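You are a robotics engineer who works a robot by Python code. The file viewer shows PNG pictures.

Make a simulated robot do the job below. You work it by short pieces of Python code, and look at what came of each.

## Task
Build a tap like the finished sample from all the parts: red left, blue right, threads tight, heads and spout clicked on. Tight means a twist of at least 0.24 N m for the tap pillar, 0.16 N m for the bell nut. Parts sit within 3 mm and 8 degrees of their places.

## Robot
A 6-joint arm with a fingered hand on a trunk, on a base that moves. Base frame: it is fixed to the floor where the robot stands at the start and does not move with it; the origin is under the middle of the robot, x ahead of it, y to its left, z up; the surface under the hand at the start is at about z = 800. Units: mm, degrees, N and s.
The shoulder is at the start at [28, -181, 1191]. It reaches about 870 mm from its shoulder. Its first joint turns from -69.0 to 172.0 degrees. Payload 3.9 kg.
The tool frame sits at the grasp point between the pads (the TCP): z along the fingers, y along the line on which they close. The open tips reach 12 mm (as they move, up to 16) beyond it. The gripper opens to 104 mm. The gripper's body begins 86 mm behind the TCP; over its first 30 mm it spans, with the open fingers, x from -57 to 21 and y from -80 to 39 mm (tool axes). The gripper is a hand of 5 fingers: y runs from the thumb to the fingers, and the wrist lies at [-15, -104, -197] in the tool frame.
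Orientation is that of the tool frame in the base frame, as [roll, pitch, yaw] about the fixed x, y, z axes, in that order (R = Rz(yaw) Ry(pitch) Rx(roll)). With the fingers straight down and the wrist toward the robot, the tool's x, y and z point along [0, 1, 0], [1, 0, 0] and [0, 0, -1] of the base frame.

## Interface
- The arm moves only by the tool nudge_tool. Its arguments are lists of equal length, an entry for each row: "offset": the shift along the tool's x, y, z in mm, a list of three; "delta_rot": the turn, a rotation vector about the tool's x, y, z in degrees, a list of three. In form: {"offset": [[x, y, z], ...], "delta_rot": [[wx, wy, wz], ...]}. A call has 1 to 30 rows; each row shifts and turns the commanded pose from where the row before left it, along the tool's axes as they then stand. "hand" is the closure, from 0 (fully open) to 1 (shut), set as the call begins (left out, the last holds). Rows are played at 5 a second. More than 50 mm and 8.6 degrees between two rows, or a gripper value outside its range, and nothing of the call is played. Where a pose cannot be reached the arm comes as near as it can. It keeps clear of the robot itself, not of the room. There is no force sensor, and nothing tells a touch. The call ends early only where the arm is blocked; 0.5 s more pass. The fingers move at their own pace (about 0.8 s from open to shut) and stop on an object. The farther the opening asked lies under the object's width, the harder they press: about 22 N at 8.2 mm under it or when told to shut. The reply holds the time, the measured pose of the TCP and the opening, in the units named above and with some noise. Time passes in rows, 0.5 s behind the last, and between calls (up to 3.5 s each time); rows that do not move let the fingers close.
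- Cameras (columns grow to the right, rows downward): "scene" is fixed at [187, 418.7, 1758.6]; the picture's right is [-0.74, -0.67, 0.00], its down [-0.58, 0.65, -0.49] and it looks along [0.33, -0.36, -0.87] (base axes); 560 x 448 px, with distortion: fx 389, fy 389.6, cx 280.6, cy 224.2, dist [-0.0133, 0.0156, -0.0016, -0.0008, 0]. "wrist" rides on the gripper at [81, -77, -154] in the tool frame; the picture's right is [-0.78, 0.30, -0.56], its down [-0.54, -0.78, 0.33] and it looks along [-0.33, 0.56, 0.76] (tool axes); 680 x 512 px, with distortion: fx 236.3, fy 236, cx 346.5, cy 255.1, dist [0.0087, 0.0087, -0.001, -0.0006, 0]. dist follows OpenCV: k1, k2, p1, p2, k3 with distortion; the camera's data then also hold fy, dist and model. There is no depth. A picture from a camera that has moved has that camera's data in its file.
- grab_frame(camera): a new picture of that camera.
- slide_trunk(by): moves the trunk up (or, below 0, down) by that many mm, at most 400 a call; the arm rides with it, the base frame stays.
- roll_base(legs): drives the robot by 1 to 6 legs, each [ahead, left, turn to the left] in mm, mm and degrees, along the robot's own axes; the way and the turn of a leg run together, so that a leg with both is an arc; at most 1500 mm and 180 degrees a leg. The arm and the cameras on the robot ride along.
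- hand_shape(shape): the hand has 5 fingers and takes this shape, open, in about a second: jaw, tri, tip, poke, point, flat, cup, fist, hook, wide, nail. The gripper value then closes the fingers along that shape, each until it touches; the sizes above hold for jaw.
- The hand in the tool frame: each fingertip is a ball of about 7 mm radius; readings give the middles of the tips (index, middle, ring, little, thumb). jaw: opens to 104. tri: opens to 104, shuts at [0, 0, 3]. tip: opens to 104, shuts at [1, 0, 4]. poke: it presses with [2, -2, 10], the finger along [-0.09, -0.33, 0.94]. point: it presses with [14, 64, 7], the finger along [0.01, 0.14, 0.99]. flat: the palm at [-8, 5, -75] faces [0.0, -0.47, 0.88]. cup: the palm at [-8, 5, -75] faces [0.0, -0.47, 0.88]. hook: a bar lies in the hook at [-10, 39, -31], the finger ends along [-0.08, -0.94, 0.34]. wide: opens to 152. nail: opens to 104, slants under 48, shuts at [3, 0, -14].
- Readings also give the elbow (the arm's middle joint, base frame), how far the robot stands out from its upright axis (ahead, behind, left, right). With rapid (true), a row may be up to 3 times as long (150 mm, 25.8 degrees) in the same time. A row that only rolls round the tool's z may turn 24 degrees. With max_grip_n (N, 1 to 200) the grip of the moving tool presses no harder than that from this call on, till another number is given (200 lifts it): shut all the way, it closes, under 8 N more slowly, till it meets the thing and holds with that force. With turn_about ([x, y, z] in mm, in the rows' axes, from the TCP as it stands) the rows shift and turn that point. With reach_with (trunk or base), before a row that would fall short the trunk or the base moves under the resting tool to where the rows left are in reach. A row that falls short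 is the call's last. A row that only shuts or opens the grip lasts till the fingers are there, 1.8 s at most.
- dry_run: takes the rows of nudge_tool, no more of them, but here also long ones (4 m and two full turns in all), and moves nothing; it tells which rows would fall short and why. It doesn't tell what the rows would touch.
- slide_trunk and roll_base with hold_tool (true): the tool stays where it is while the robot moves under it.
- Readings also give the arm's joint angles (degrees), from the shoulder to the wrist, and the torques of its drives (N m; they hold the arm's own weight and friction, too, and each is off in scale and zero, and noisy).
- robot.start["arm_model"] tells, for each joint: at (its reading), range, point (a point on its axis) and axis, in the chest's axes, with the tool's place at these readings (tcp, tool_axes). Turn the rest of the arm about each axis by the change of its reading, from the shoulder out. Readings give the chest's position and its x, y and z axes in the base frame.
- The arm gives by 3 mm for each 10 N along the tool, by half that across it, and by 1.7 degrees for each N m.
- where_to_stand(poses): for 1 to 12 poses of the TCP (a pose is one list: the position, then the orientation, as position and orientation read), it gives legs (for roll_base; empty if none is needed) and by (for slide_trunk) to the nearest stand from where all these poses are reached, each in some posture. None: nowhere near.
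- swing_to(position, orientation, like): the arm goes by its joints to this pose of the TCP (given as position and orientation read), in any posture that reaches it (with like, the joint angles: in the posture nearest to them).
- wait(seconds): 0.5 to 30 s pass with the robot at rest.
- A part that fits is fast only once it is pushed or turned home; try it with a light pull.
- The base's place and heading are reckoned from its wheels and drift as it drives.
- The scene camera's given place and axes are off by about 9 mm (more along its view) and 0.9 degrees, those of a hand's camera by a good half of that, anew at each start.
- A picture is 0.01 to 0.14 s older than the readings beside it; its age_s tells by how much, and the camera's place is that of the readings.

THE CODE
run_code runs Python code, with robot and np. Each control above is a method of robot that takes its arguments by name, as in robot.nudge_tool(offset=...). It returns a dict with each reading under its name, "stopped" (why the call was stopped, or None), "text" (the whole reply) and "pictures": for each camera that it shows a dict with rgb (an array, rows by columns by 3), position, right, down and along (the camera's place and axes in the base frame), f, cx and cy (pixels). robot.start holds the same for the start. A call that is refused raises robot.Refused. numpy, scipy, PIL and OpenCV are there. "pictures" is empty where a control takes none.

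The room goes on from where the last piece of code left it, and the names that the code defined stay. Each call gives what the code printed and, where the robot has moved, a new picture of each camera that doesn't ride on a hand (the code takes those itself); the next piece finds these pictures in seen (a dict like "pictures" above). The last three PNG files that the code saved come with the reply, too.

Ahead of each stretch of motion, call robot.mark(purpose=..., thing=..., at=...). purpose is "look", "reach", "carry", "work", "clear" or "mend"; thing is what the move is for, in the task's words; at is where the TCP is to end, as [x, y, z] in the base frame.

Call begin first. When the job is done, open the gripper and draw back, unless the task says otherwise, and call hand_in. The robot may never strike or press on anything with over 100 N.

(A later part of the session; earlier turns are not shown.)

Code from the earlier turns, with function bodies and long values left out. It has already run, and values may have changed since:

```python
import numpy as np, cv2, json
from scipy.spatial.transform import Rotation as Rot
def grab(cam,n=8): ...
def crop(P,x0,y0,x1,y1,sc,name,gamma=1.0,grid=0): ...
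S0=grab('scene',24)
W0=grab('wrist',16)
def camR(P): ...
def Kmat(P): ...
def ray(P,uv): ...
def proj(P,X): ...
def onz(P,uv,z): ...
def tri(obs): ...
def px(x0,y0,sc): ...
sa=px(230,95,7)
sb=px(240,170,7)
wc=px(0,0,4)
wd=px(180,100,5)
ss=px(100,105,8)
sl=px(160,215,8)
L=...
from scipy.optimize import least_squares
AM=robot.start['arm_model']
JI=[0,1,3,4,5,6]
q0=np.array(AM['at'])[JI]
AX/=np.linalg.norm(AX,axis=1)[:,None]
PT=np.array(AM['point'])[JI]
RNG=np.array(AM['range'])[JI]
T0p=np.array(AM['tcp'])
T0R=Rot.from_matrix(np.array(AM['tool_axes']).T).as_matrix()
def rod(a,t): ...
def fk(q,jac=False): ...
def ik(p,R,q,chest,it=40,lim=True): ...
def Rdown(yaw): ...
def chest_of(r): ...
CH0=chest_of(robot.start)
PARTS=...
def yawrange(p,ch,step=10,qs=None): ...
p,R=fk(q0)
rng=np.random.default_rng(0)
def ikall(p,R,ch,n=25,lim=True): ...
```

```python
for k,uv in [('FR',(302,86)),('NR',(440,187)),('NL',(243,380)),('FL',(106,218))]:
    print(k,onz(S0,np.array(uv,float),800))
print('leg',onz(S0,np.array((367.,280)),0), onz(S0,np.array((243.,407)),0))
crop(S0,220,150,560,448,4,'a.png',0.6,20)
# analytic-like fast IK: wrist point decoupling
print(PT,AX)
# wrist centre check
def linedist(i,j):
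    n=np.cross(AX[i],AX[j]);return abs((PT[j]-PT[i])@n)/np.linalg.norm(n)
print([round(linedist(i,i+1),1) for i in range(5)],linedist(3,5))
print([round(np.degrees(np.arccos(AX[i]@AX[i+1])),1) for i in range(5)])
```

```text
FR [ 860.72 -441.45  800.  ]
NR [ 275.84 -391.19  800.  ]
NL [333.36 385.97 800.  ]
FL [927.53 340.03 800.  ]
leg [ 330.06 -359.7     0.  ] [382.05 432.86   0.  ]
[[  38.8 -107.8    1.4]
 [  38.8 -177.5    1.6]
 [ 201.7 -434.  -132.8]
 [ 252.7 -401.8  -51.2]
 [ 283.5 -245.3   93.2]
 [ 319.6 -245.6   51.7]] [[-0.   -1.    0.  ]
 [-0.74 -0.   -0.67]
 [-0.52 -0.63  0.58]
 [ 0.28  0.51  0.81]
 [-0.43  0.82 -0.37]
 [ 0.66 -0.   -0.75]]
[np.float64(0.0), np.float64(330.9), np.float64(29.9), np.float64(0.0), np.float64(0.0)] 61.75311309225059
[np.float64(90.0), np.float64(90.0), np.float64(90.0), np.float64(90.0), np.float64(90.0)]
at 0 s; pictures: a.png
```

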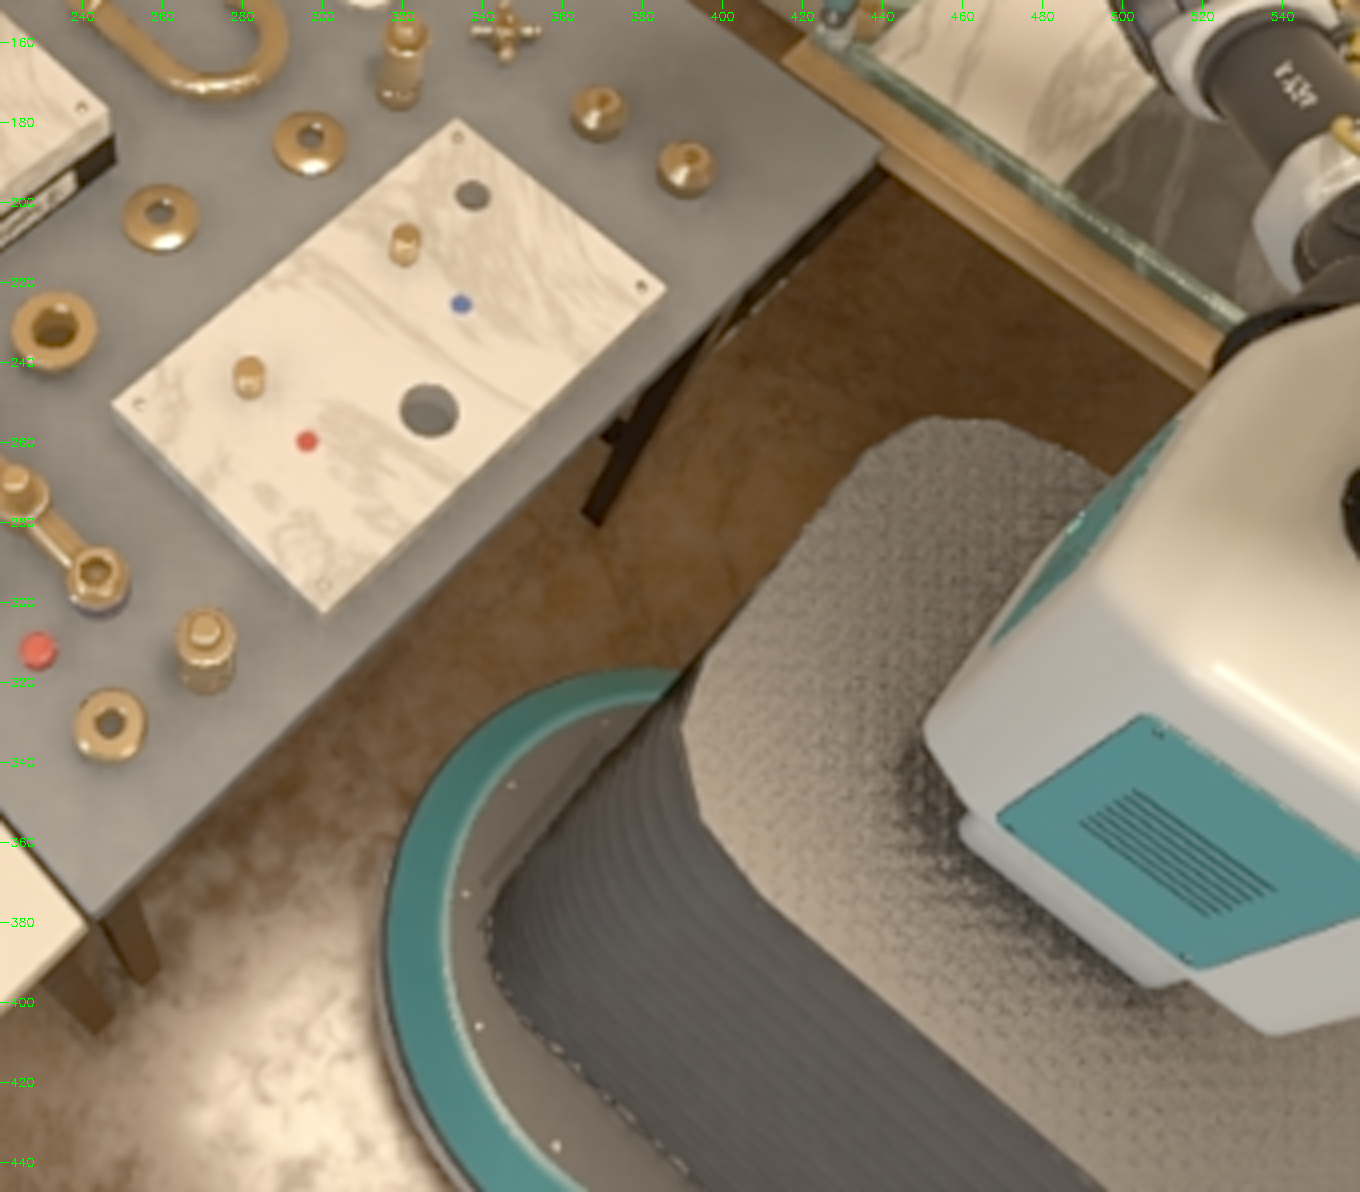

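```python
def rodb(a,t):
    K=np.array([[0,-a[2],a[1]],[a[2],0,-a[0]],[-a[1],a[0],0]])
    return np.eye(3)+np.sin(t)[:,None,None]*K+(1-np.cos(t))[:,None,None]*(K@K)
def fkb(Q):
    n=len(Q);R=np.tile(np.eye(3),(n,1,1));t=np.zeros((n,3));ax=[];pt=[]
    for i in range(6):
        ax.append(R@AX[i]);pt.append(R@PT[i]+t)
        Ri=rodb(AX[i],np.radians(Q[:,i]-q0[i])); t=t+np.einsum('nij,nj->ni',R,PT[i]-Ri@PT[i]); R=R@Ri
    p=R@T0p+t
    J=np.stack([np.c_[np.cross(a,p-b),a*200] for a,b in zip(ax,pt)],2)
    return p,R@T0R,J,pt
def ikb(P,Rs,Q,ch,it=40,lim=True):
    cp,cR=ch;P=(P-cp)@cR;Rs=cR.T@Rs;Q=Q.copy()
    for i in range(it):
        p,R,J,_=fkb(Q)
        e=np.c_[P-p,Rot.from_matrix(Rs@R.transpose(0,2,1)).as_rotvec()*200]
        Jt=J.transpose(0,2,1)
        dq=np.degrees(np.linalg.solve(Jt@J+25*np.eye(6),(Jt@e[:,:,None]))[:,:,0])
        m=np.abs(dq).max(1,keepdims=True); dq*=np.minimum(1,20/np.maximum(m,1e-9))
        Q+=dq
        if lim:Q=np.clip(Q,RNG[:,0],RNG[:,1])
    return Q,np.linalg.norm(e,axis=1)
SEEDS={'A':[30,30,110,-130,95,-150],'Ap':[26,10,96,-141,97,131],'B':[26,0,105,18,-100,-20],'A2':[30,40,100,150,95,-110],'B2':[30,40,100,-30,-100,70]}
def rngs(ys):
    if not len(ys):return '-'
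    out=[];s=ys[0];pv=s
    for y in ys[1:]:
        if y-pv>10: out.append((s,pv));s=y
        pv=y
    out.append((s,pv));return ','.join('%d..%d'%o for o in out)
YS=np.arange(-60,290,10)
def ymap(pts,ch,names=('A','Ap','B','A2'),Rf=Rdown,mar=1):
    Rs=np.array([Rf(y) for y in YS])
    for p in pts:
        s=''
        for nm in names:
            Q,e=ikb(np.tile(np.array(p,float),(len(YS),1)),Rs,np.tile(np.array(SEEDS[nm],float),(len(YS),1)),ch)
            sd=np.array(SEEDS[nm])
            ok=(e<1)&((Q-RNG[:,0]).min(1)>mar)&((RNG[:,1]-Q).min(1)>mar)&(np.sign(Q[:,4])==np.sign(sd[4]))
            if nm[0]=='A': ok&=(np.sign(Q[:,5])==np.sign(sd[5]))&(np.sign(Q[:,3])==np.sign(sd[3]))
            s+=' %s:%-16s'%(nm,rngs(YS[ok]))
        print(np.round(p).astype(int),s)
for z in (850,980,1100):
    ymap([(x,y,z) for x in (350,500,650,750) for y in (-350,-200,-50,100,250)],CH0)
```

```text
[ 350 -350  850]  A:30..70           Ap:160..200         B:20..60,170..200  A2:-               
[ 350 -200  850]  A:80..110          Ap:130..190         B:80..100,130..180 A2:0..20,160..160  
[350 -50 850]  A:-                Ap:130..170         B:-                A2:-               
[350 100 850]  A:-                Ap:-                B:-                A2:-               
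[350 250 850]  A:-                Ap:-                B:-                A2:-               
[ 500 -350  850]  A:60..80           Ap:110..190         B:-10..170         A2:110..110        
[ 500 -200  850]  A:-                Ap:110..190         B:-10..170         A2:20..50          
[500 -50 850]  A:-                Ap:130..190         B:140..170         A2:-               
[500 100 850]  A:-                Ap:170..240         B:-                A2:-               
[500 250 850]  A:-                Ap:-                B:-                A2:-               
[ 650 -350  850]  A:-                Ap:90..130          B:0..140           A2:0..20           
[ 650 -200  850]  A:-                Ap:100..160         B:0..160           A2:0..50           
[650 -50 850]  A:-                Ap:120..170         B:90..170          A2:20..70          
[650 100 850]  A:-                Ap:140..150         B:160..160         A2:-               
[650 250 850]  A:-                Ap:-                B:-                A2:-               
[ 750 -350  850]  A:-                Ap:-                B:-                A2:-               
[ 750 -200  850]  A:-                Ap:-                B:70..100          A2:60..60          
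[750 -50 850]  A:-                Ap:-                B:-                A2:-               
[750 100 850]  A:-                Ap:-                B:-                A2:-               
[750 250 850]  A:-                Ap:-                B:-                A2:-               
[ 350 -350  980]  A:40..40           Ap:180..190         B:180..200         A2:-               
[ 350 -200  980]  A:90..120          Ap:140..180         B:160..180         A2:-               
[350 -50 980]  A:-                Ap:-                B:-                A2:-               
[350 100 980]  A:-                Ap:-                B:-                A2:-               
[350 250 980]  A:-                Ap:-                B:-                A2:-               
[ 500 -350  980]  A:50..90           Ap:110..160         B:50..160          A2:-               
[ 500 -200  980]  A:90..90           Ap:120..160         B:20..20,40..80    A2:-               
[500 -50 980]  A:-                Ap:130..160         B:-                A2:-               
[500 100 980]  A:-                Ap:170..170         B:-                A2:-               
[500 250 980]  A:-                Ap:-                B:-                A2:-               
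[ 650 -350  980]  A:-                Ap:90..140          B:-10..150         A2:-10..30         
[ 650 -200  980]  A:-                Ap:100..170         B:-10..170         A2:10..50          
[650 -50 980]  A:-                Ap:130..170         B:100..180         A2:10..70          
[650 100 980]  A:-                Ap:150..160         B:170..170         A2:-               
[650 250 980]  A:-                Ap:-                B:-                A2:-               
[ 750 -350  980]  A:-                Ap:-                B:60..80           A2:-               
[ 750 -200  980]  A:-                Ap:110..110         B:50..110          A2:50..50          
[750 -50 980]  A:-                Ap:-                B:70..110          A2:70..70          
[750 100 980]  A:-                Ap:-                B:-                A2:-               
[750 250 980]  A:-                Ap:-                B:-                A2:-               
[ 350 -350 1100]  A:-                Ap:170..170         B:170..180         A2:-               
[ 350 -200 1100]  A:120..120         Ap:150..150         B:150..170         A2:-               
[ 350  -50 1100]  A:-                Ap:-                B:-                A2:-               
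[ 350  100 1100]  A:-                Ap:-                B:-                A2:-               
[ 350  250 1100]  A:-                Ap:-                B:-                A2:-               
[ 500 -350 1100]  A:80..80           Ap:110..140         B:110..130         A2:-               
[ 500 -200 1100]  A:-                Ap:-                B:-                A2:-               
[ 500  -50 1100]  A:-                Ap:-                B:-                A2:-               
[ 500  100 1100]  A:-                Ap:-                B:-                A2:-               
[ 500  250 1100]  A:-                Ap:-                B:-                A2:-               
[ 650 -350 1100]  A:-                Ap:90..140          B:-10..140         A2:20..30          
[ 650 -200 1100]  A:-                Ap:100..160         B:0..170           A2:50..50          
[ 650  -50 1100]  A:-                Ap:120..170         B:100..170         A2:40..70          
[ 650  100 1100]  A:-                Ap:140..160         B:160..160         A2:-               
[ 650  250 1100]  A:-                Ap:-                B:-                A2:-               
[ 750 -350 1100]  A:-                Ap:-                B:-                A2:-               
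[ 750 -200 1100]  A:-                Ap:-                B:60..100          A2:50..50          
[ 750  -50 1100]  A:-                Ap:-                B:90..100          A2:-               
[ 750  100 1100]  A:-                Ap:-                B:-                A2:-               
[ 750  250 1100]  A:-                Ap:-                B:-                A2:-
at 0 s; pictures: none, as the robot has not moved
```

```python
def okB(P,Rs,ch,mar=2,seeds=([26,0,105,18,-100,-20],[30,50,100,-30,-100,70])):
    ok=np.zeros(len(P),bool);Qo=np.zeros((len(P),6))
    for sd in seeds:
        Q,e=ikb(P,Rs,np.tile(np.array(sd,float),(len(P),1)),ch,it=30)
        o=(e<1)&((Q-RNG[:,0]).min(1)>mar)&((RNG[:,1]-Q).min(1)>mar)&(Q[:,4]<0)&(Q[:,2]>25)
        Qo[o&~ok]=Q[o&~ok]; ok|=o
    return ok,Qo
def longest(ok):
    best=(0,0,0);s=None
    for i,o in enumerate(list(ok)+[False]):
        if o and s is None:s=i
        if not o and s is not None:
            if i-s>best[0]:best=(i-s,YS[s],YS[i-1])
            s=None
    return best
RS=np.array([Rdown(y) for y in YS])
xs=range(350,820,50); ys=range(150,-620,-75)
for z in (700,810,900,1000):
    print('z',z,'   '+''.join('%10d'%y for y in ys))
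    for x in xs:
        P=np.array([(x,y,z) for y in ys for _ in YS],float)
        ok,_=okB(P,np.tile(RS,(len(ys),1,1)),CH0)
        ok=ok.reshape(len(ys),-1)
        print('%7d '%x+''.join('%10s'%('%d..%d'%longest(o)[1:] if o.any() else '-') for o in ok))
```

```text
z 700           150        75         0       -75      -150      -225      -300      -375      -450      -525      -600
    350          -         -         -  140..190  100..190  -30..200  -30..200  -30..200  -40..200  -60..200  -60..140
    400          -         -  200..200  130..190   90..190  -30..190  -30..200  -30..200  -50..210  -60..160  -50..120
    450          -         -  170..230  120..200   70..200  -40..200  -40..200  -50..220  -60..170  -40..140  -20..110
    500          -         -  150..220  110..230   50..230  -60..220  -50..200  -50..180  -30..150  -20..120     0..90
    550          -  180..180  130..190  100..190  -10..190  -20..180  -20..170  -20..150  -10..130   10..100    50..50
    600          -  150..150  120..160   70..170   20..160   10..160   10..140   10..130   20..100    60..60         -
    650          -         -  100..130   60..140   50..140   40..130   40..120   50..100         -         -         -
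    700          -         -         -         -         -         -         -         -         -         -         -
    750          -         -         -         -         -         -         -         -         -         -         -
    800          -         -         -         -         -         -         -         -         -         -         -
z 810           150        75         0       -75      -150      -225      -300      -375      -450      -525      -600
    350          -         -         -         -  110..170   60..190    0..200    10..70  150..200  140..190  120..170
    400          -         -         -  150..160  100..170   50..180    0..190    0..190     0..70   -20..50   -50..50
    450          -         -         -  140..160   90..170  -10..180  -10..180  -10..180  -20..180  -40..170  -50..130
    500          -         -  170..190  130..180   80..170  -10..180  -10..180  -20..180  -40..180  -40..150  -20..110
    550          -  210..210  150..220  110..200   60..190  -20..190  -30..200  -40..180  -30..150  -20..130    0..100
    600          -  170..180  140..190  100..190  -10..190  -20..180  -20..170  -10..150  -10..130   10..100    40..60
    650          -  150..150  120..160   80..160   20..160   10..150   10..140   10..130   20..100    50..70         -
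    700          -         -  100..120   60..130   50..130   40..130   40..110    50..90         -         -         -
    750          -         -         -         -         -         -         -         -         -         -         -
    800          -         -         -         -         -         -         -         -         -         -         -
z 900           150        75         0       -75      -150      -225      -300      -375      -450      -525      -600
    350          -         -         -         -         -  150..190  170..200  180..200  180..190  170..180  150..170
    400          -         -         -         -  110..110   60..180   20..180  150..190  150..180  140..170  120..160
    450          -         -         -         -  100..130   10..170   20..170   20..170    20..70     0..50   -30..50
    500          -         -         -  130..140   90..150   10..160   10..170   10..170    0..160  -20..160  -30..120
    550          -         -  160..170  120..160   80..160    0..160    0..170  -10..170  -30..160  -30..140  -10..110
    600          -  190..190  140..200  110..200   40..180  -10..180  -30..180  -30..160  -20..140    0..110    20..80
    650          -  160..160  130..170   90..170   10..170    0..160    0..150    0..140   10..120    30..90         -
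    700          -         -  110..140   50..150   40..140   30..140   30..130   30..110    50..80         -         -
    750          -         -         -         -   70..100   70..100         -         -         -         -         -
    800          -         -         -         -         -         -         -         -         -         -         -
z 1000           150        75         0       -75      -150      -225      -300      -375      -450      -525      -600
    350          -         -         -         -         -  160..190  180..190  180..190  180..190  170..180  150..150
    400          -         -         -         -  120..120  130..170  150..180  160..180  160..170  150..160  130..150
    450          -         -         -         -         -  130..150   90..160  120..170  130..160  120..150  100..140
    500          -         -         -         -         -    30..60   90..150   70..150   40..150   10..140  -40..130
    550          -         -         -  120..120   80..100   20..130   30..150   20..150   10..150  -30..140  -10..110
    600          -  190..190  150..170  110..150   60..150   10..150   10..150  -10..170  -20..140  -10..120    10..90
    650          -  160..170  130..170   90..180    0..180    0..170    0..160    0..140   10..120    20..90         -
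    700          -         -  110..150   70..150   30..150   20..140   20..130   30..110    40..90         -         -
    750          -         -         -   80..110   70..110   60..110    60..90         -         -         -         -
    800          -         -         -         -         -         -         -         -         -         -         -
at 0 s; pictures: none, as the robot has not moved
```

```python
def solveB(p,R,ch):
    ok,Q=okB(np.array([p],float),R[None],ch); return Q[0] if ok[0] else None
for tgt,yw in [((560,-200,1020),130),((580,-230,1050),130),((600,-250,1080),120)]:
    q1=solveB(tgt,Rdown(yw),CH0); print(tgt,q1)
    if q1 is None: continue
    for s in np.linspace(0,1,9):
        p,R,J,pt=fk(q0+(q1-q0)*s,True); P=CH0[0]+CH0[1]@p
        a=np.array(robot.start['position']);d=np.array(tgt)-a;t=np.clip((P-a)@d/(d@d),0,1)
        print('  ',np.round(P),round(np.linalg.norm(P-a-t*d)),np.round(CH0[0]+CH0[1]@pt[2]),np.round(CH0[0]+CH0[1]@pt[4]))
```

```text
(560, -200, 1020) None
(580, -230, 1050) None
(600, -250, 1080) None
at 0 s; pictures: none, as the robot has not moved
```

```python
for tgt,yw in [((620,-200,1020),130),((600,-250,1000),130),((630,-230,1060),140)]:
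    q1=solveB(tgt,Rdown(yw),CH0); print(tgt,q1)
    if q1 is None: continue
    for s in np.linspace(0,1,9):
        p,R,J,pt=fk(q0+(q1-q0)*s,True); P=CH0[0]+CH0[1]@p
        a=np.array(robot.start['position']);d=np.array(tgt)-a;t=np.clip((P-a)@d/(d@d),0,1)
        print('  ',np.round(P),round(np.linalg.norm(P-a-t*d)),np.round(CH0[0]+CH0[1]@pt[2]),np.round(CH0[0]+CH0[1]@pt[4]))
```

```text
(620, -200, 1020) [  58.2     6.04   85.13   29.85 -108.06  -26.56]
   [ 382. -235. 1068.] 6 [ 180. -438. 1045.] [ 277. -250. 1265.]
   [ 400. -114. 1157.] 155 [ 200. -416. 1032.] [ 290. -265. 1281.]
   [ 381.  -74. 1311.] 296 [ 220. -392. 1022.] [ 309. -285. 1293.]
   [ 382. -154. 1455.] 400 [ 240. -366. 1015.] [ 335. -307. 1299.]
   [ 445. -305. 1506.] 451 [ 258. -339. 1011.] [ 370. -326. 1296.]
   [ 558. -424. 1429.] 439 [ 274. -310. 1010.] [ 412. -336. 1284.]
   [ 661. -431. 1268.] 338 [ 289. -279. 1012.] [ 459. -334. 1265.]
   [ 686. -330. 1109.] 171 [ 301. -248. 1016.] [ 506. -315. 1242.]
   [ 620. -200. 1020.] 0 [ 311. -216. 1023.] [ 550. -279. 1217.]
(600, -250, 1000) [  53.31   14.42   89.37   38.27 -107.31  -26.49]
   [ 382. -235. 1068.] 6 [ 180. -438. 1045.] [ 277. -250. 1265.]
   [ 394. -116. 1153.] 151 [ 196. -420. 1034.] [ 287. -266. 1280.]
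   [ 372.  -75. 1302.] 289 [ 212. -401. 1024.] [ 303. -288. 1292.]
   [ 373. -154. 1447.] 392 [ 227. -381. 1016.] [ 327. -313. 1297.]
   [ 437. -307. 1500.] 444 [ 241. -360. 1010.] [ 359. -337. 1293.]
   [ 549. -433. 1424.] 436 [ 255. -337. 1006.] [ 399. -354. 1279.]
   [ 647. -452. 1260.] 332 [ 268. -313. 1004.] [ 443. -361. 1257.]
   [ 667. -367. 1096.] 165 [ 279. -289. 1004.] [ 488. -353. 1228.]
   [ 600. -250. 1000.] 0 [ 289. -264. 1005.] [ 530. -329. 1197.]
(630, -230, 1060) [  67.48   10.96   74.4    38.93 -111.14  -35.59]
   [ 382. -235. 1068.] 6 [ 180. -438. 1045.] [ 277. -250. 1265.]
   [ 403. -119. 1166.] 156 [ 202. -418. 1037.] [ 293. -270. 1288.]
   [ 387.  -87. 1329.] 305 [ 224. -398. 1033.] [ 314. -297. 1307.]
   [ 391. -179. 1480.] 420 [ 245. -375. 1033.] [ 343. -326. 1318.]
   [ 457. -343. 1530.] 479 [ 266. -351. 1035.] [ 381. -351. 1319.]
   [ 574. -466. 1447.] 452 [ 285. -326. 1040.] [ 426. -368. 1312.]
   [ 678. -467. 1285.] 330 [ 303. -300. 1049.] [ 476. -370. 1296.]
   [ 700. -359. 1135.] 164 [ 318. -272. 1060.] [ 528. -354. 1277.]
   [ 630. -230. 1060.] 0 [ 331. -244. 1073.] [ 574. -320. 1257.]
at 0 s; pictures: none, as the robot has not moved
```

```python
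q1=solveB((630,-290,1000),Rdown(140),CH0); print(q1)
def q7(q): return [float(x) for x in (q[0],q[1],0,q[2],q[3],q[4],q[5])]
robot.mark(purpose='reach',thing='base ring for the left pillar',at=[630,-290,1000])
try:
    r=robot.swing_to(position=[630,-290,1000],orientation=[180,0,140],like=q7(q1)); print(r['text'])
    LAST=r
except robot.Refused as e: print('REF',e)
```

```text
[  62.7    18.02   69.86   43.81 -104.94  -42.77]
time_s: 8.3
position: [630.1, -289.7, 999.5]
orientation: [179.8, -0.1, 140.0]
width: 103.8
shape: jaw
fingertips: [[6.2, 58.3, 3.1], [-11.1, 59.2, 3.3], [-28.8, 59.1, 0.5], [-42.1, 56.8, -18.7], [0.3, -59.1, 2.4]]
joint angles: [62.0, 18.1, 0.0, 71.8, 44.4, -105.6, -41.8]
joint torques: [18.9, 2.9, 0.26, 5.91, 0.04, 0.51, 0.0]
elbow: [310.0, -284.1, 1052.0]
trunk travel left (down, up): [-297.0, 160.0]
robot x, y, heading: [-1.2, 3.0, 0.1]
stands out: [710.0, 284.0, 284.0, 427.0]
chest position: [-8.9, -3.4, 1192.6]
chest axes: [[0.9975, 0.0002, -0.0707], [0.0, 1.0, 0.0028], [0.0707, -0.0028, 0.9975]]
at 8 s; pictures: scene
```

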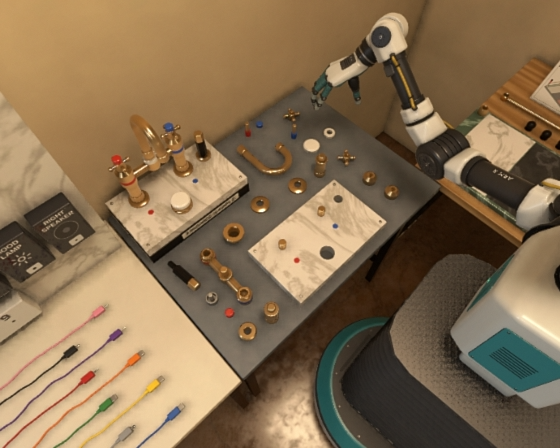

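```python
def pose_of(r): return np.array(r['position'],float),Rot.from_euler('xyz',r['orientation'],degrees=True).as_matrix()
VIEWS={}
W0['tcp'],W0['R']=pose_of(robot.start); W0['stand']=0; VIEWS['W0']=W0
STAND=0
def wv(name,n=6):
    P=grab('wrist',n); P['tcp'],P['R']=pose_of(LAST); P['stand']=STAND; P['read']={k:v for k,v in LAST.items() if k!='pictures'}; VIEWS[name]=P; return P
W1=wv('W1')
for P in (W0,W1):
    print(P['R'].T@(P['position']-P['tcp']),(P['R'].T@camR(P)).T.round(4).tolist())
crop(W1,0,0,680,512,2,'a.png',0.9,40)
crop(W1,200,40,440,300,5,'b.png',0.9,20)
```

```text
[  81.17  -78.64 -154.79] [[-0.7754, 0.2958, -0.5579], [-0.5363, -0.775, 0.3344], [-0.3333, 0.5585, 0.7597]]
[  79.89  -77.88 -154.93] [[-0.776, 0.2955, -0.5573], [-0.5352, -0.7761, 0.3335], [-0.334, 0.557, 0.7604]]
at 8 s; pictures: a.png, b.png
```

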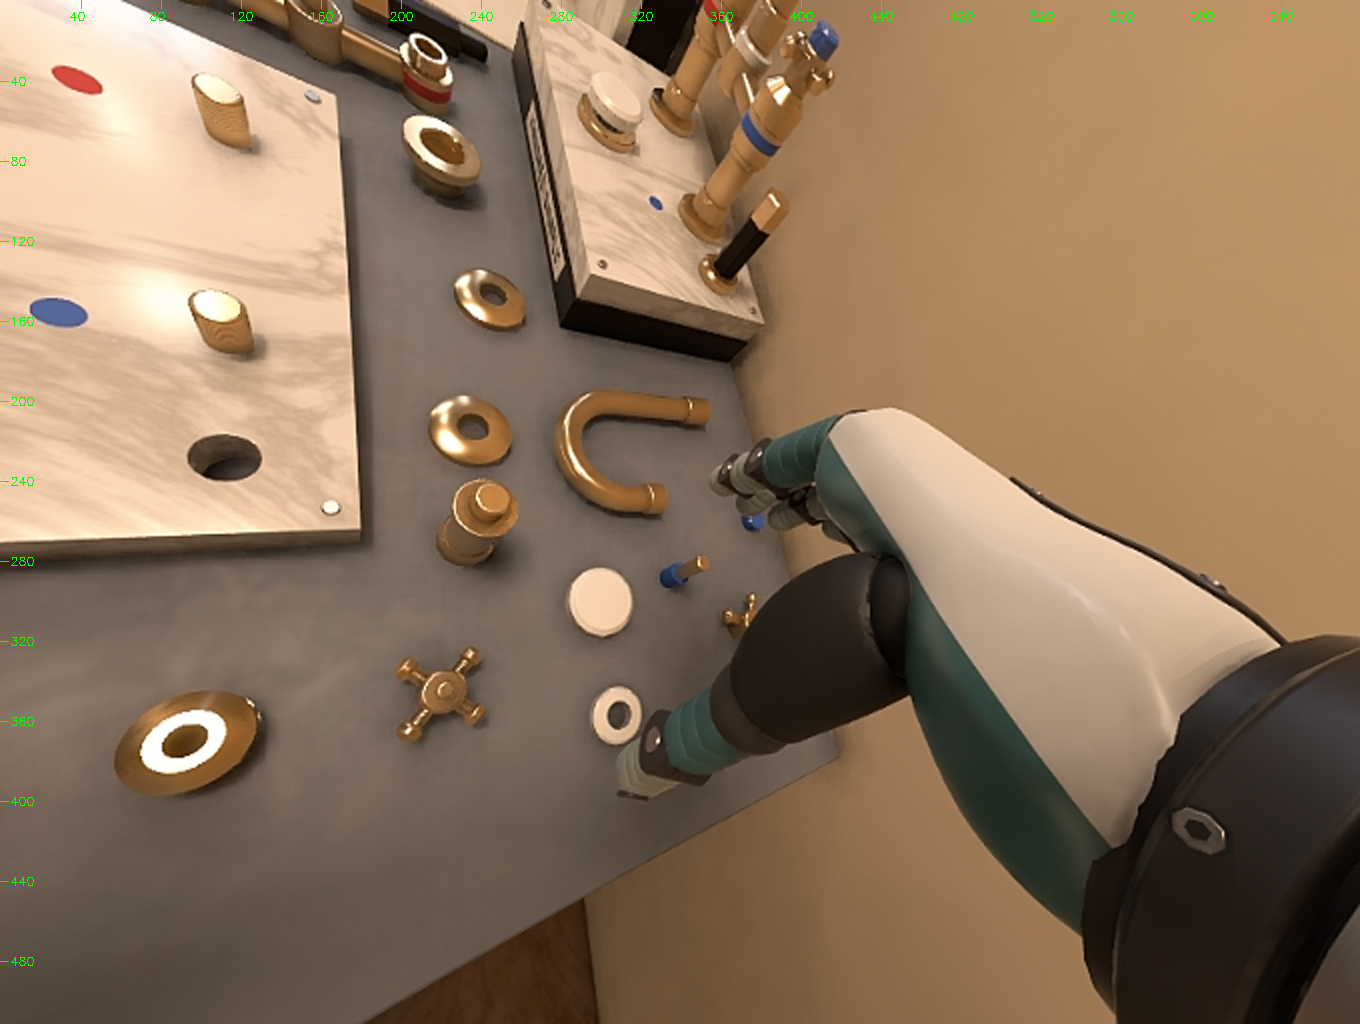

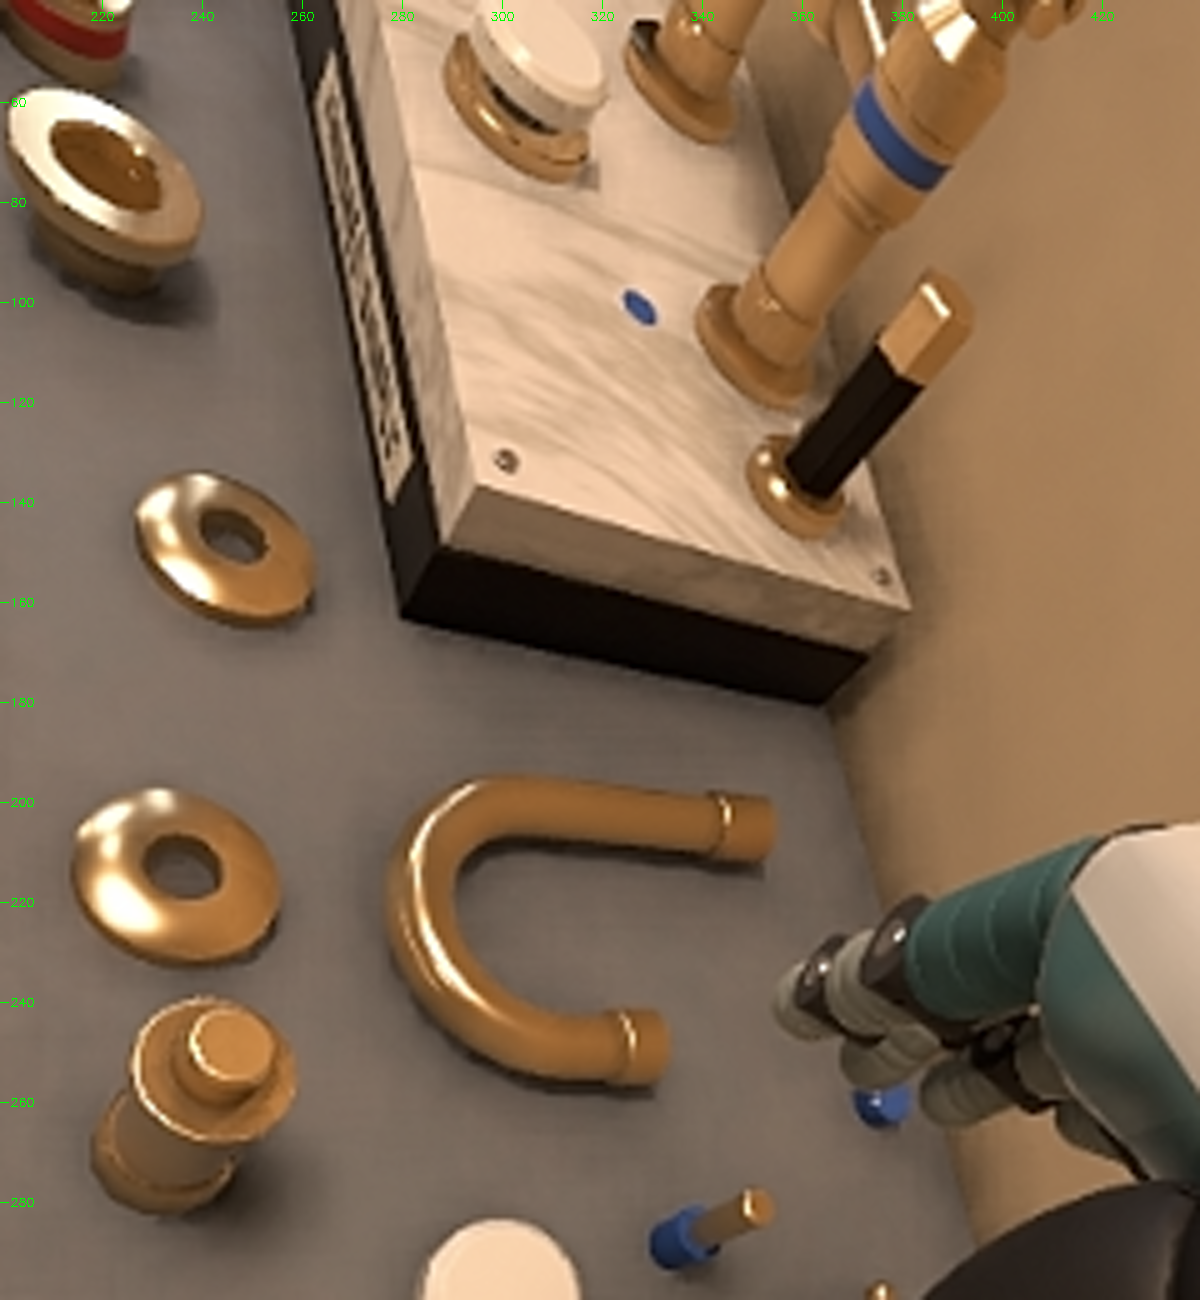

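```python
w1a=px(0,0,2); w1b=px(200,40,5)
OBS=[]
for k,(a,b) in L.items(): OBS+=[('S0',k,a),('W0',k,b)]
for k,uv in {'reddot':w1a(77,79),'bluedot':w1a(58,312),'shole':w1a(224,457),'cFL':w1a(336,95),'cFR':w1a(361,528),'sFL':w1a(312,97),'sFR':w1a(331,507),'studL':w1a(218,89),'studR':w1a(218,306),
 'ros1':w1b(233,535),'ros2':w1b(183,866),'plug':w1a(602,601),'pil1':w1b(233,1045),'bell1':w1a(183,741),'head1':w1a(444,689),'bluestem':w1b(757,1208),'flange':w1b(107,165),'smp_blue':w1b(639,307),'smp_sNR':w1b(506,460),'smp_cNR':w1b(478,485)}.items(): OBS.append(('W1',k,uv))
S0['stand']=-1; VIEWS['S0']=S0
CAL={'w':np.zeros(6),'s':np.zeros(6),'st':{0:np.zeros(3)},'v':{}}
def standT(s,cal=None):
    # reported frame -> world ; rotation about work area centre
    cal=cal or CAL; d=cal['st'][s]; R=rod(np.array([0,0,1.]),np.radians(d[2])); c=np.array([500,0,0.])
    return R,c-R@c+np.array([d[0],d[1],0])
def corr(name,cal=None):
    cal=cal or CAL; P=VIEWS[name]; Q=dict(P); R=camR(P); u,_,vt=np.linalg.svd(R); R=u@vt; p=np.array(P['position'],float)
    d=cal['s'] if P['stand']==-1 else cal['w']
    if name in cal['v']: d=d+cal['v'][name]
    p=p+R@d[:3]; R=R@Rot.from_rotvec(np.radians(d[3:])).as_matrix()
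    if P['stand']>=0:
        Rs,ts=standT(P['stand'],cal); p=Rs@p+ts; R=Rs@R
    Q['position']=p; Q['right'],Q['down'],Q['along']=R.T
    return Q
names=sorted(set(k for _,k,_ in OBS))
X0=np.array([tri([(VIEWS[v],uv) for v,kk,uv in OBS if kk==k])[0] for k in names])
plate=['reddot','bluedot','drain','shole','cFL','cFR','cNR']
def res(x):
    cal={'w':x[:6],'s':x[6:12],'st':{0:np.zeros(3)},'v':{}}; X=x[13:].reshape(-1,3); C={v:corr(v,cal) for v in ('S0','W0','W1')}
    r=[(proj(C[v],X[names.index(k)])-uv)/0.4 for v,k,uv in OBS]
    return np.r_[np.concatenate(r),x[:3]/3,x[3:6]/0.4,x[6:9]/6,x[9:12]/0.6,[(X[names.index(k),2]-x[12])/0.2 for k in plate]]
sol=least_squares(res,np.r_[np.zeros(12),818,X0.ravel()],loss='soft_l1')
x=sol.x; print(x[:13],np.sqrt(np.mean(res(x)[:2*len(OBS)]**2))*.4)
cov=np.linalg.inv(sol.jac.T@sol.jac); print(np.sqrt(np.diag(cov))[:16])
CAL['w']=x[:6];CAL['s']=x[6:12]
LM=dict(zip(names,x[13:].reshape(-1,3)))
for k in names: print(k,LM[k])
```

```text
[ -0.53  -6.48   3.46   0.04  -0.1    0.14  -5.39 -18.9   -1.95   0.04  -0.06  -0.47 840.93] 0.183681134769785
[2.46 2.76 3.51 0.21 0.18 0.27 5.08 5.62 4.95 0.28 0.26 0.32 5.62 1.86 1.89 5.97]
bell1 [ 467.9  -278.93  839.08]
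bell2 [ 391.44 -283.47  833.58]
bluecap [ 860.99 -211.02  823.72]
bluedot [437.26 -70.5  840.97]
bluestem [ 747.47 -252.17  865.77]
cFL [561.05 143.28 840.86]
cFR [ 537.58 -190.79  840.92]
cNR [ 340.9  -177.95  840.91]
drain [401.97   6.11 840.92]
flange [627.67 129.61 842.2 ]
head1 [ 565.4  -289.3   841.24]
pil1 [ 595.6  -197.26  894.92]
plug [ 679.84 -259.1   820.79]
reddot [447.58  77.13 840.93]
redstem [ 861.73 -157.42  865.39]
ros1 [648.25   7.45 823.69]
ros2 [ 612.08 -115.45  824.08]
sFL [546.9  131.37 841.49]
sFR [ 525.6  -177.27  841.76]
sNR [ 354.67 -165.79  841.09]
shole [ 485.91 -145.83  840.96]
smp_blue [804.44 102.12 881.26]
smp_cNR [708.87  -5.38 880.35]
smp_sNR [721.97   7.05 881.46]
studL [501.8   73.55 867.61]
studR [491.47 -73.57 866.87]
at 8 s; pictures: none, as the robot has not moved
```

```python
SC=corr('S0')
for k,uv,z in [('pil2',sl(890,740),892),('holder',sl(700,925),830),('redcap',sl(557,778),822),('strainer',sl(413,662),825),('brR',sl(372,305),860),('brB',sl(670,622),860),('brC',sl(512,432),870),('sprayA',sl(78,382),822),('sprayB',sl(295,578),822),('head2',sa(430,118),840),('ring',sa(697,260),820),('spA',sa(65,365),822),('spB',sa(335,345),822),('spC',sa(370,525),822)]:
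    LM[k]=onz(SC,uv,z); print(k,LM[k])
def ranges(pts,base,ch=CH0,dz=0):
    cp=ch[0]+np.array([base[0],base[1],dz]); 
    P=np.array([p for p in pts.values() for _ in YS],float)
    ok,_=okB(P,np.tile(RS,(len(pts),1,1)),(cp,ch[1])); ok=ok.reshape(len(pts),-1)
    return {k:('%d..%d'%longest(o)[1:] if o.any() else '-') for k,o in zip(pts,ok)}
up=lambda k,z:np.r_[LM[k][:2],z]
pts={'ros1':up('ros1',812),'ros2':up('ros2',812),'pil1':up('pil1',870),'pil1up':up('pil1',940),'pil2':up('pil2',870),'pil2up':up('pil2',940),'sL':up('studL',900),'sR':up('studR',900),'sLtop':up('studL',1000),'flange':up('flange',830),'strainer':up('strainer',830),'holder':up('holder',825),'holderup':up('holder',890),'br':up('brC',830),'brup':up('brC',950),'drain':up('drain',850),'drainup':up('drain',890),'shole':up('shole',850),'redcap':up('redcap',815)}
for b in [(0,380),(-30,380),(-30,420),(-50,400),(-10,430)]:
    print(b,ranges(pts,b))
```

```text
pil2 [398.86 224.36 892.  ]
holder [415.89 291.33 830.  ]
redcap [482.39 288.09 822.  ]
strainer [541.71 293.31 825.  ]
brR [626.69 225.75 860.  ]
brB [480.74 236.04 860.  ]
brC [557.65 227.63 870.  ]
sprayA [695.14 302.69 822.  ]
sprayB [591.17 299.55 822.  ]
head2 [ 808.74 -307.54  840.  ]
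ring [ 672.01 -339.84  820.  ]
spA [840.32 -97.89 822.  ]
spB [ 759.2  -188.34  822.  ]
spC [ 679.92 -124.7   822.  ]
(0, 380) {'ros1': '10..130', 'ros2': '10..110', 'pil1': '10..90', 'pil1up': '0..100', 'pil2': '110..150', 'pil2up': '-', 'sL': '10..170', 'sR': '0..160', 'sLtop': '90..150', 'flange': '0..170', 'strainer': '110..180', 'holder': '140..150', 'holderup': '-', 'br': '60..180', 'brup': '70..140', 'drain': '10..80', 'drainup': '30..70', 'shole': '-40..160', 'redcap': '120..170'}
(-30, 380) {'ros1': '30..110', 'ros2': '30..90', 'pil1': '30..70', 'pil1up': '20..80', 'pil2': '100..150', 'pil2up': '-', 'sL': '0..170', 'sR': '-10..160', 'sLtop': '40..150', 'flange': '10..150', 'strainer': '100..210', 'holder': '130..160', 'holderup': '-', 'br': '-20..200', 'brup': '60..160', 'drain': '10..180', 'drainup': '20..100', 'shole': '-40..140', 'redcap': '110..180'}
(-30, 420) {'ros1': '40..100', 'ros2': '50..70', 'pil1': '-', 'pil1up': '-', 'pil2': '80..170', 'pil2up': '130..160', 'sL': '0..170', 'sR': '-20..160', 'sLtop': '40..150', 'flange': '10..140', 'strainer': '80..200', 'holder': '110..160', 'holderup': '110..130', 'br': '-20..200', 'brup': '10..160', 'drain': '10..180', 'drainup': '20..70', 'shole': '-30..130', 'redcap': '90..180'}
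(-50, 400) {'ros1': '50..90', 'ros2': '-', 'pil1': '-', 'pil1up': '-', 'pil2': '80..160', 'pil2up': '90..90', 'sL': '0..170', 'sR': '-40..160', 'sLtop': '30..150', 'flange': '20..140', 'strainer': '80..200', 'holder': '120..160', 'holderup': '120..130', 'br': '-10..190', 'brup': '0..170', 'drain': '0..180', 'drainup': '20..170', 'shole': '-30..130', 'redcap': '100..180'}
(-10, 430) {'ros1': '20..110', 'ros2': '30..80', 'pil1': '-', 'pil1up': '30..70', 'pil2': '70..170', 'pil2up': '120..170', 'sL': '10..170', 'sR': '-20..170', 'sLtop': '70..150', 'flange': '0..150', 'strainer': '80..180', 'holder': '110..160', 'holderup': '110..120', 'br': '-20..190', 'brup': '10..150', 'drain': '10..70', 'drainup': '140..180', 'shole': '-40..130', 'redcap': '90..170'}
at 8 s; pictures: none, as the robot has not moved
```

```python
robot.mark(purpose='reach',thing='base ring for the left pillar',at=[610,90,1000])
r=robot.roll_base(legs=[[-20,380,0]]); print(r['text']); LAST=r; STAND=1; CAL['st'][1]=np.zeros(3)
W2=wv('W2'); crop(W2,0,0,680,512,2,'a.png',0.9,40); crop(W2,200,0,500,300,4,'b.png',0.9,20)
```

```text
time_s: 11.4
position: [614.3, 103.8, 999.6]
orientation: [179.9, -0.2, 140.5]
width: 103.8
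shape: jaw
fingertips: [[6.2, 58.3, 3.1], [-11.1, 59.2, 3.3], [-28.8, 59.1, 0.5], [-42.1, 56.8, -18.7], [0.3, -59.1, 2.4]]
joint angles: [62.1, 18.1, 0.0, 71.8, 44.2, -105.7, -41.8]
joint torques: [19.51, 3.57, 0.27, 5.78, 0.0, 0.6, -0.01]
elbow: [293.8, 106.4, 1049.2]
trunk travel left (down, up): [-297.0, 160.0]
robot x, y, heading: [-17.6, 389.9, 0.3]
stands out: [710.0, 284.0, 284.0, 427.0]
chest position: [-26.1, 386.2, 1194.6]
chest axes: [[0.9975, 0.0058, -0.0707], [-0.0056, 1.0, 0.003], [0.0707, -0.0026, 0.9975]]
at 11 s; pictures: scene, a.png, b.png
```

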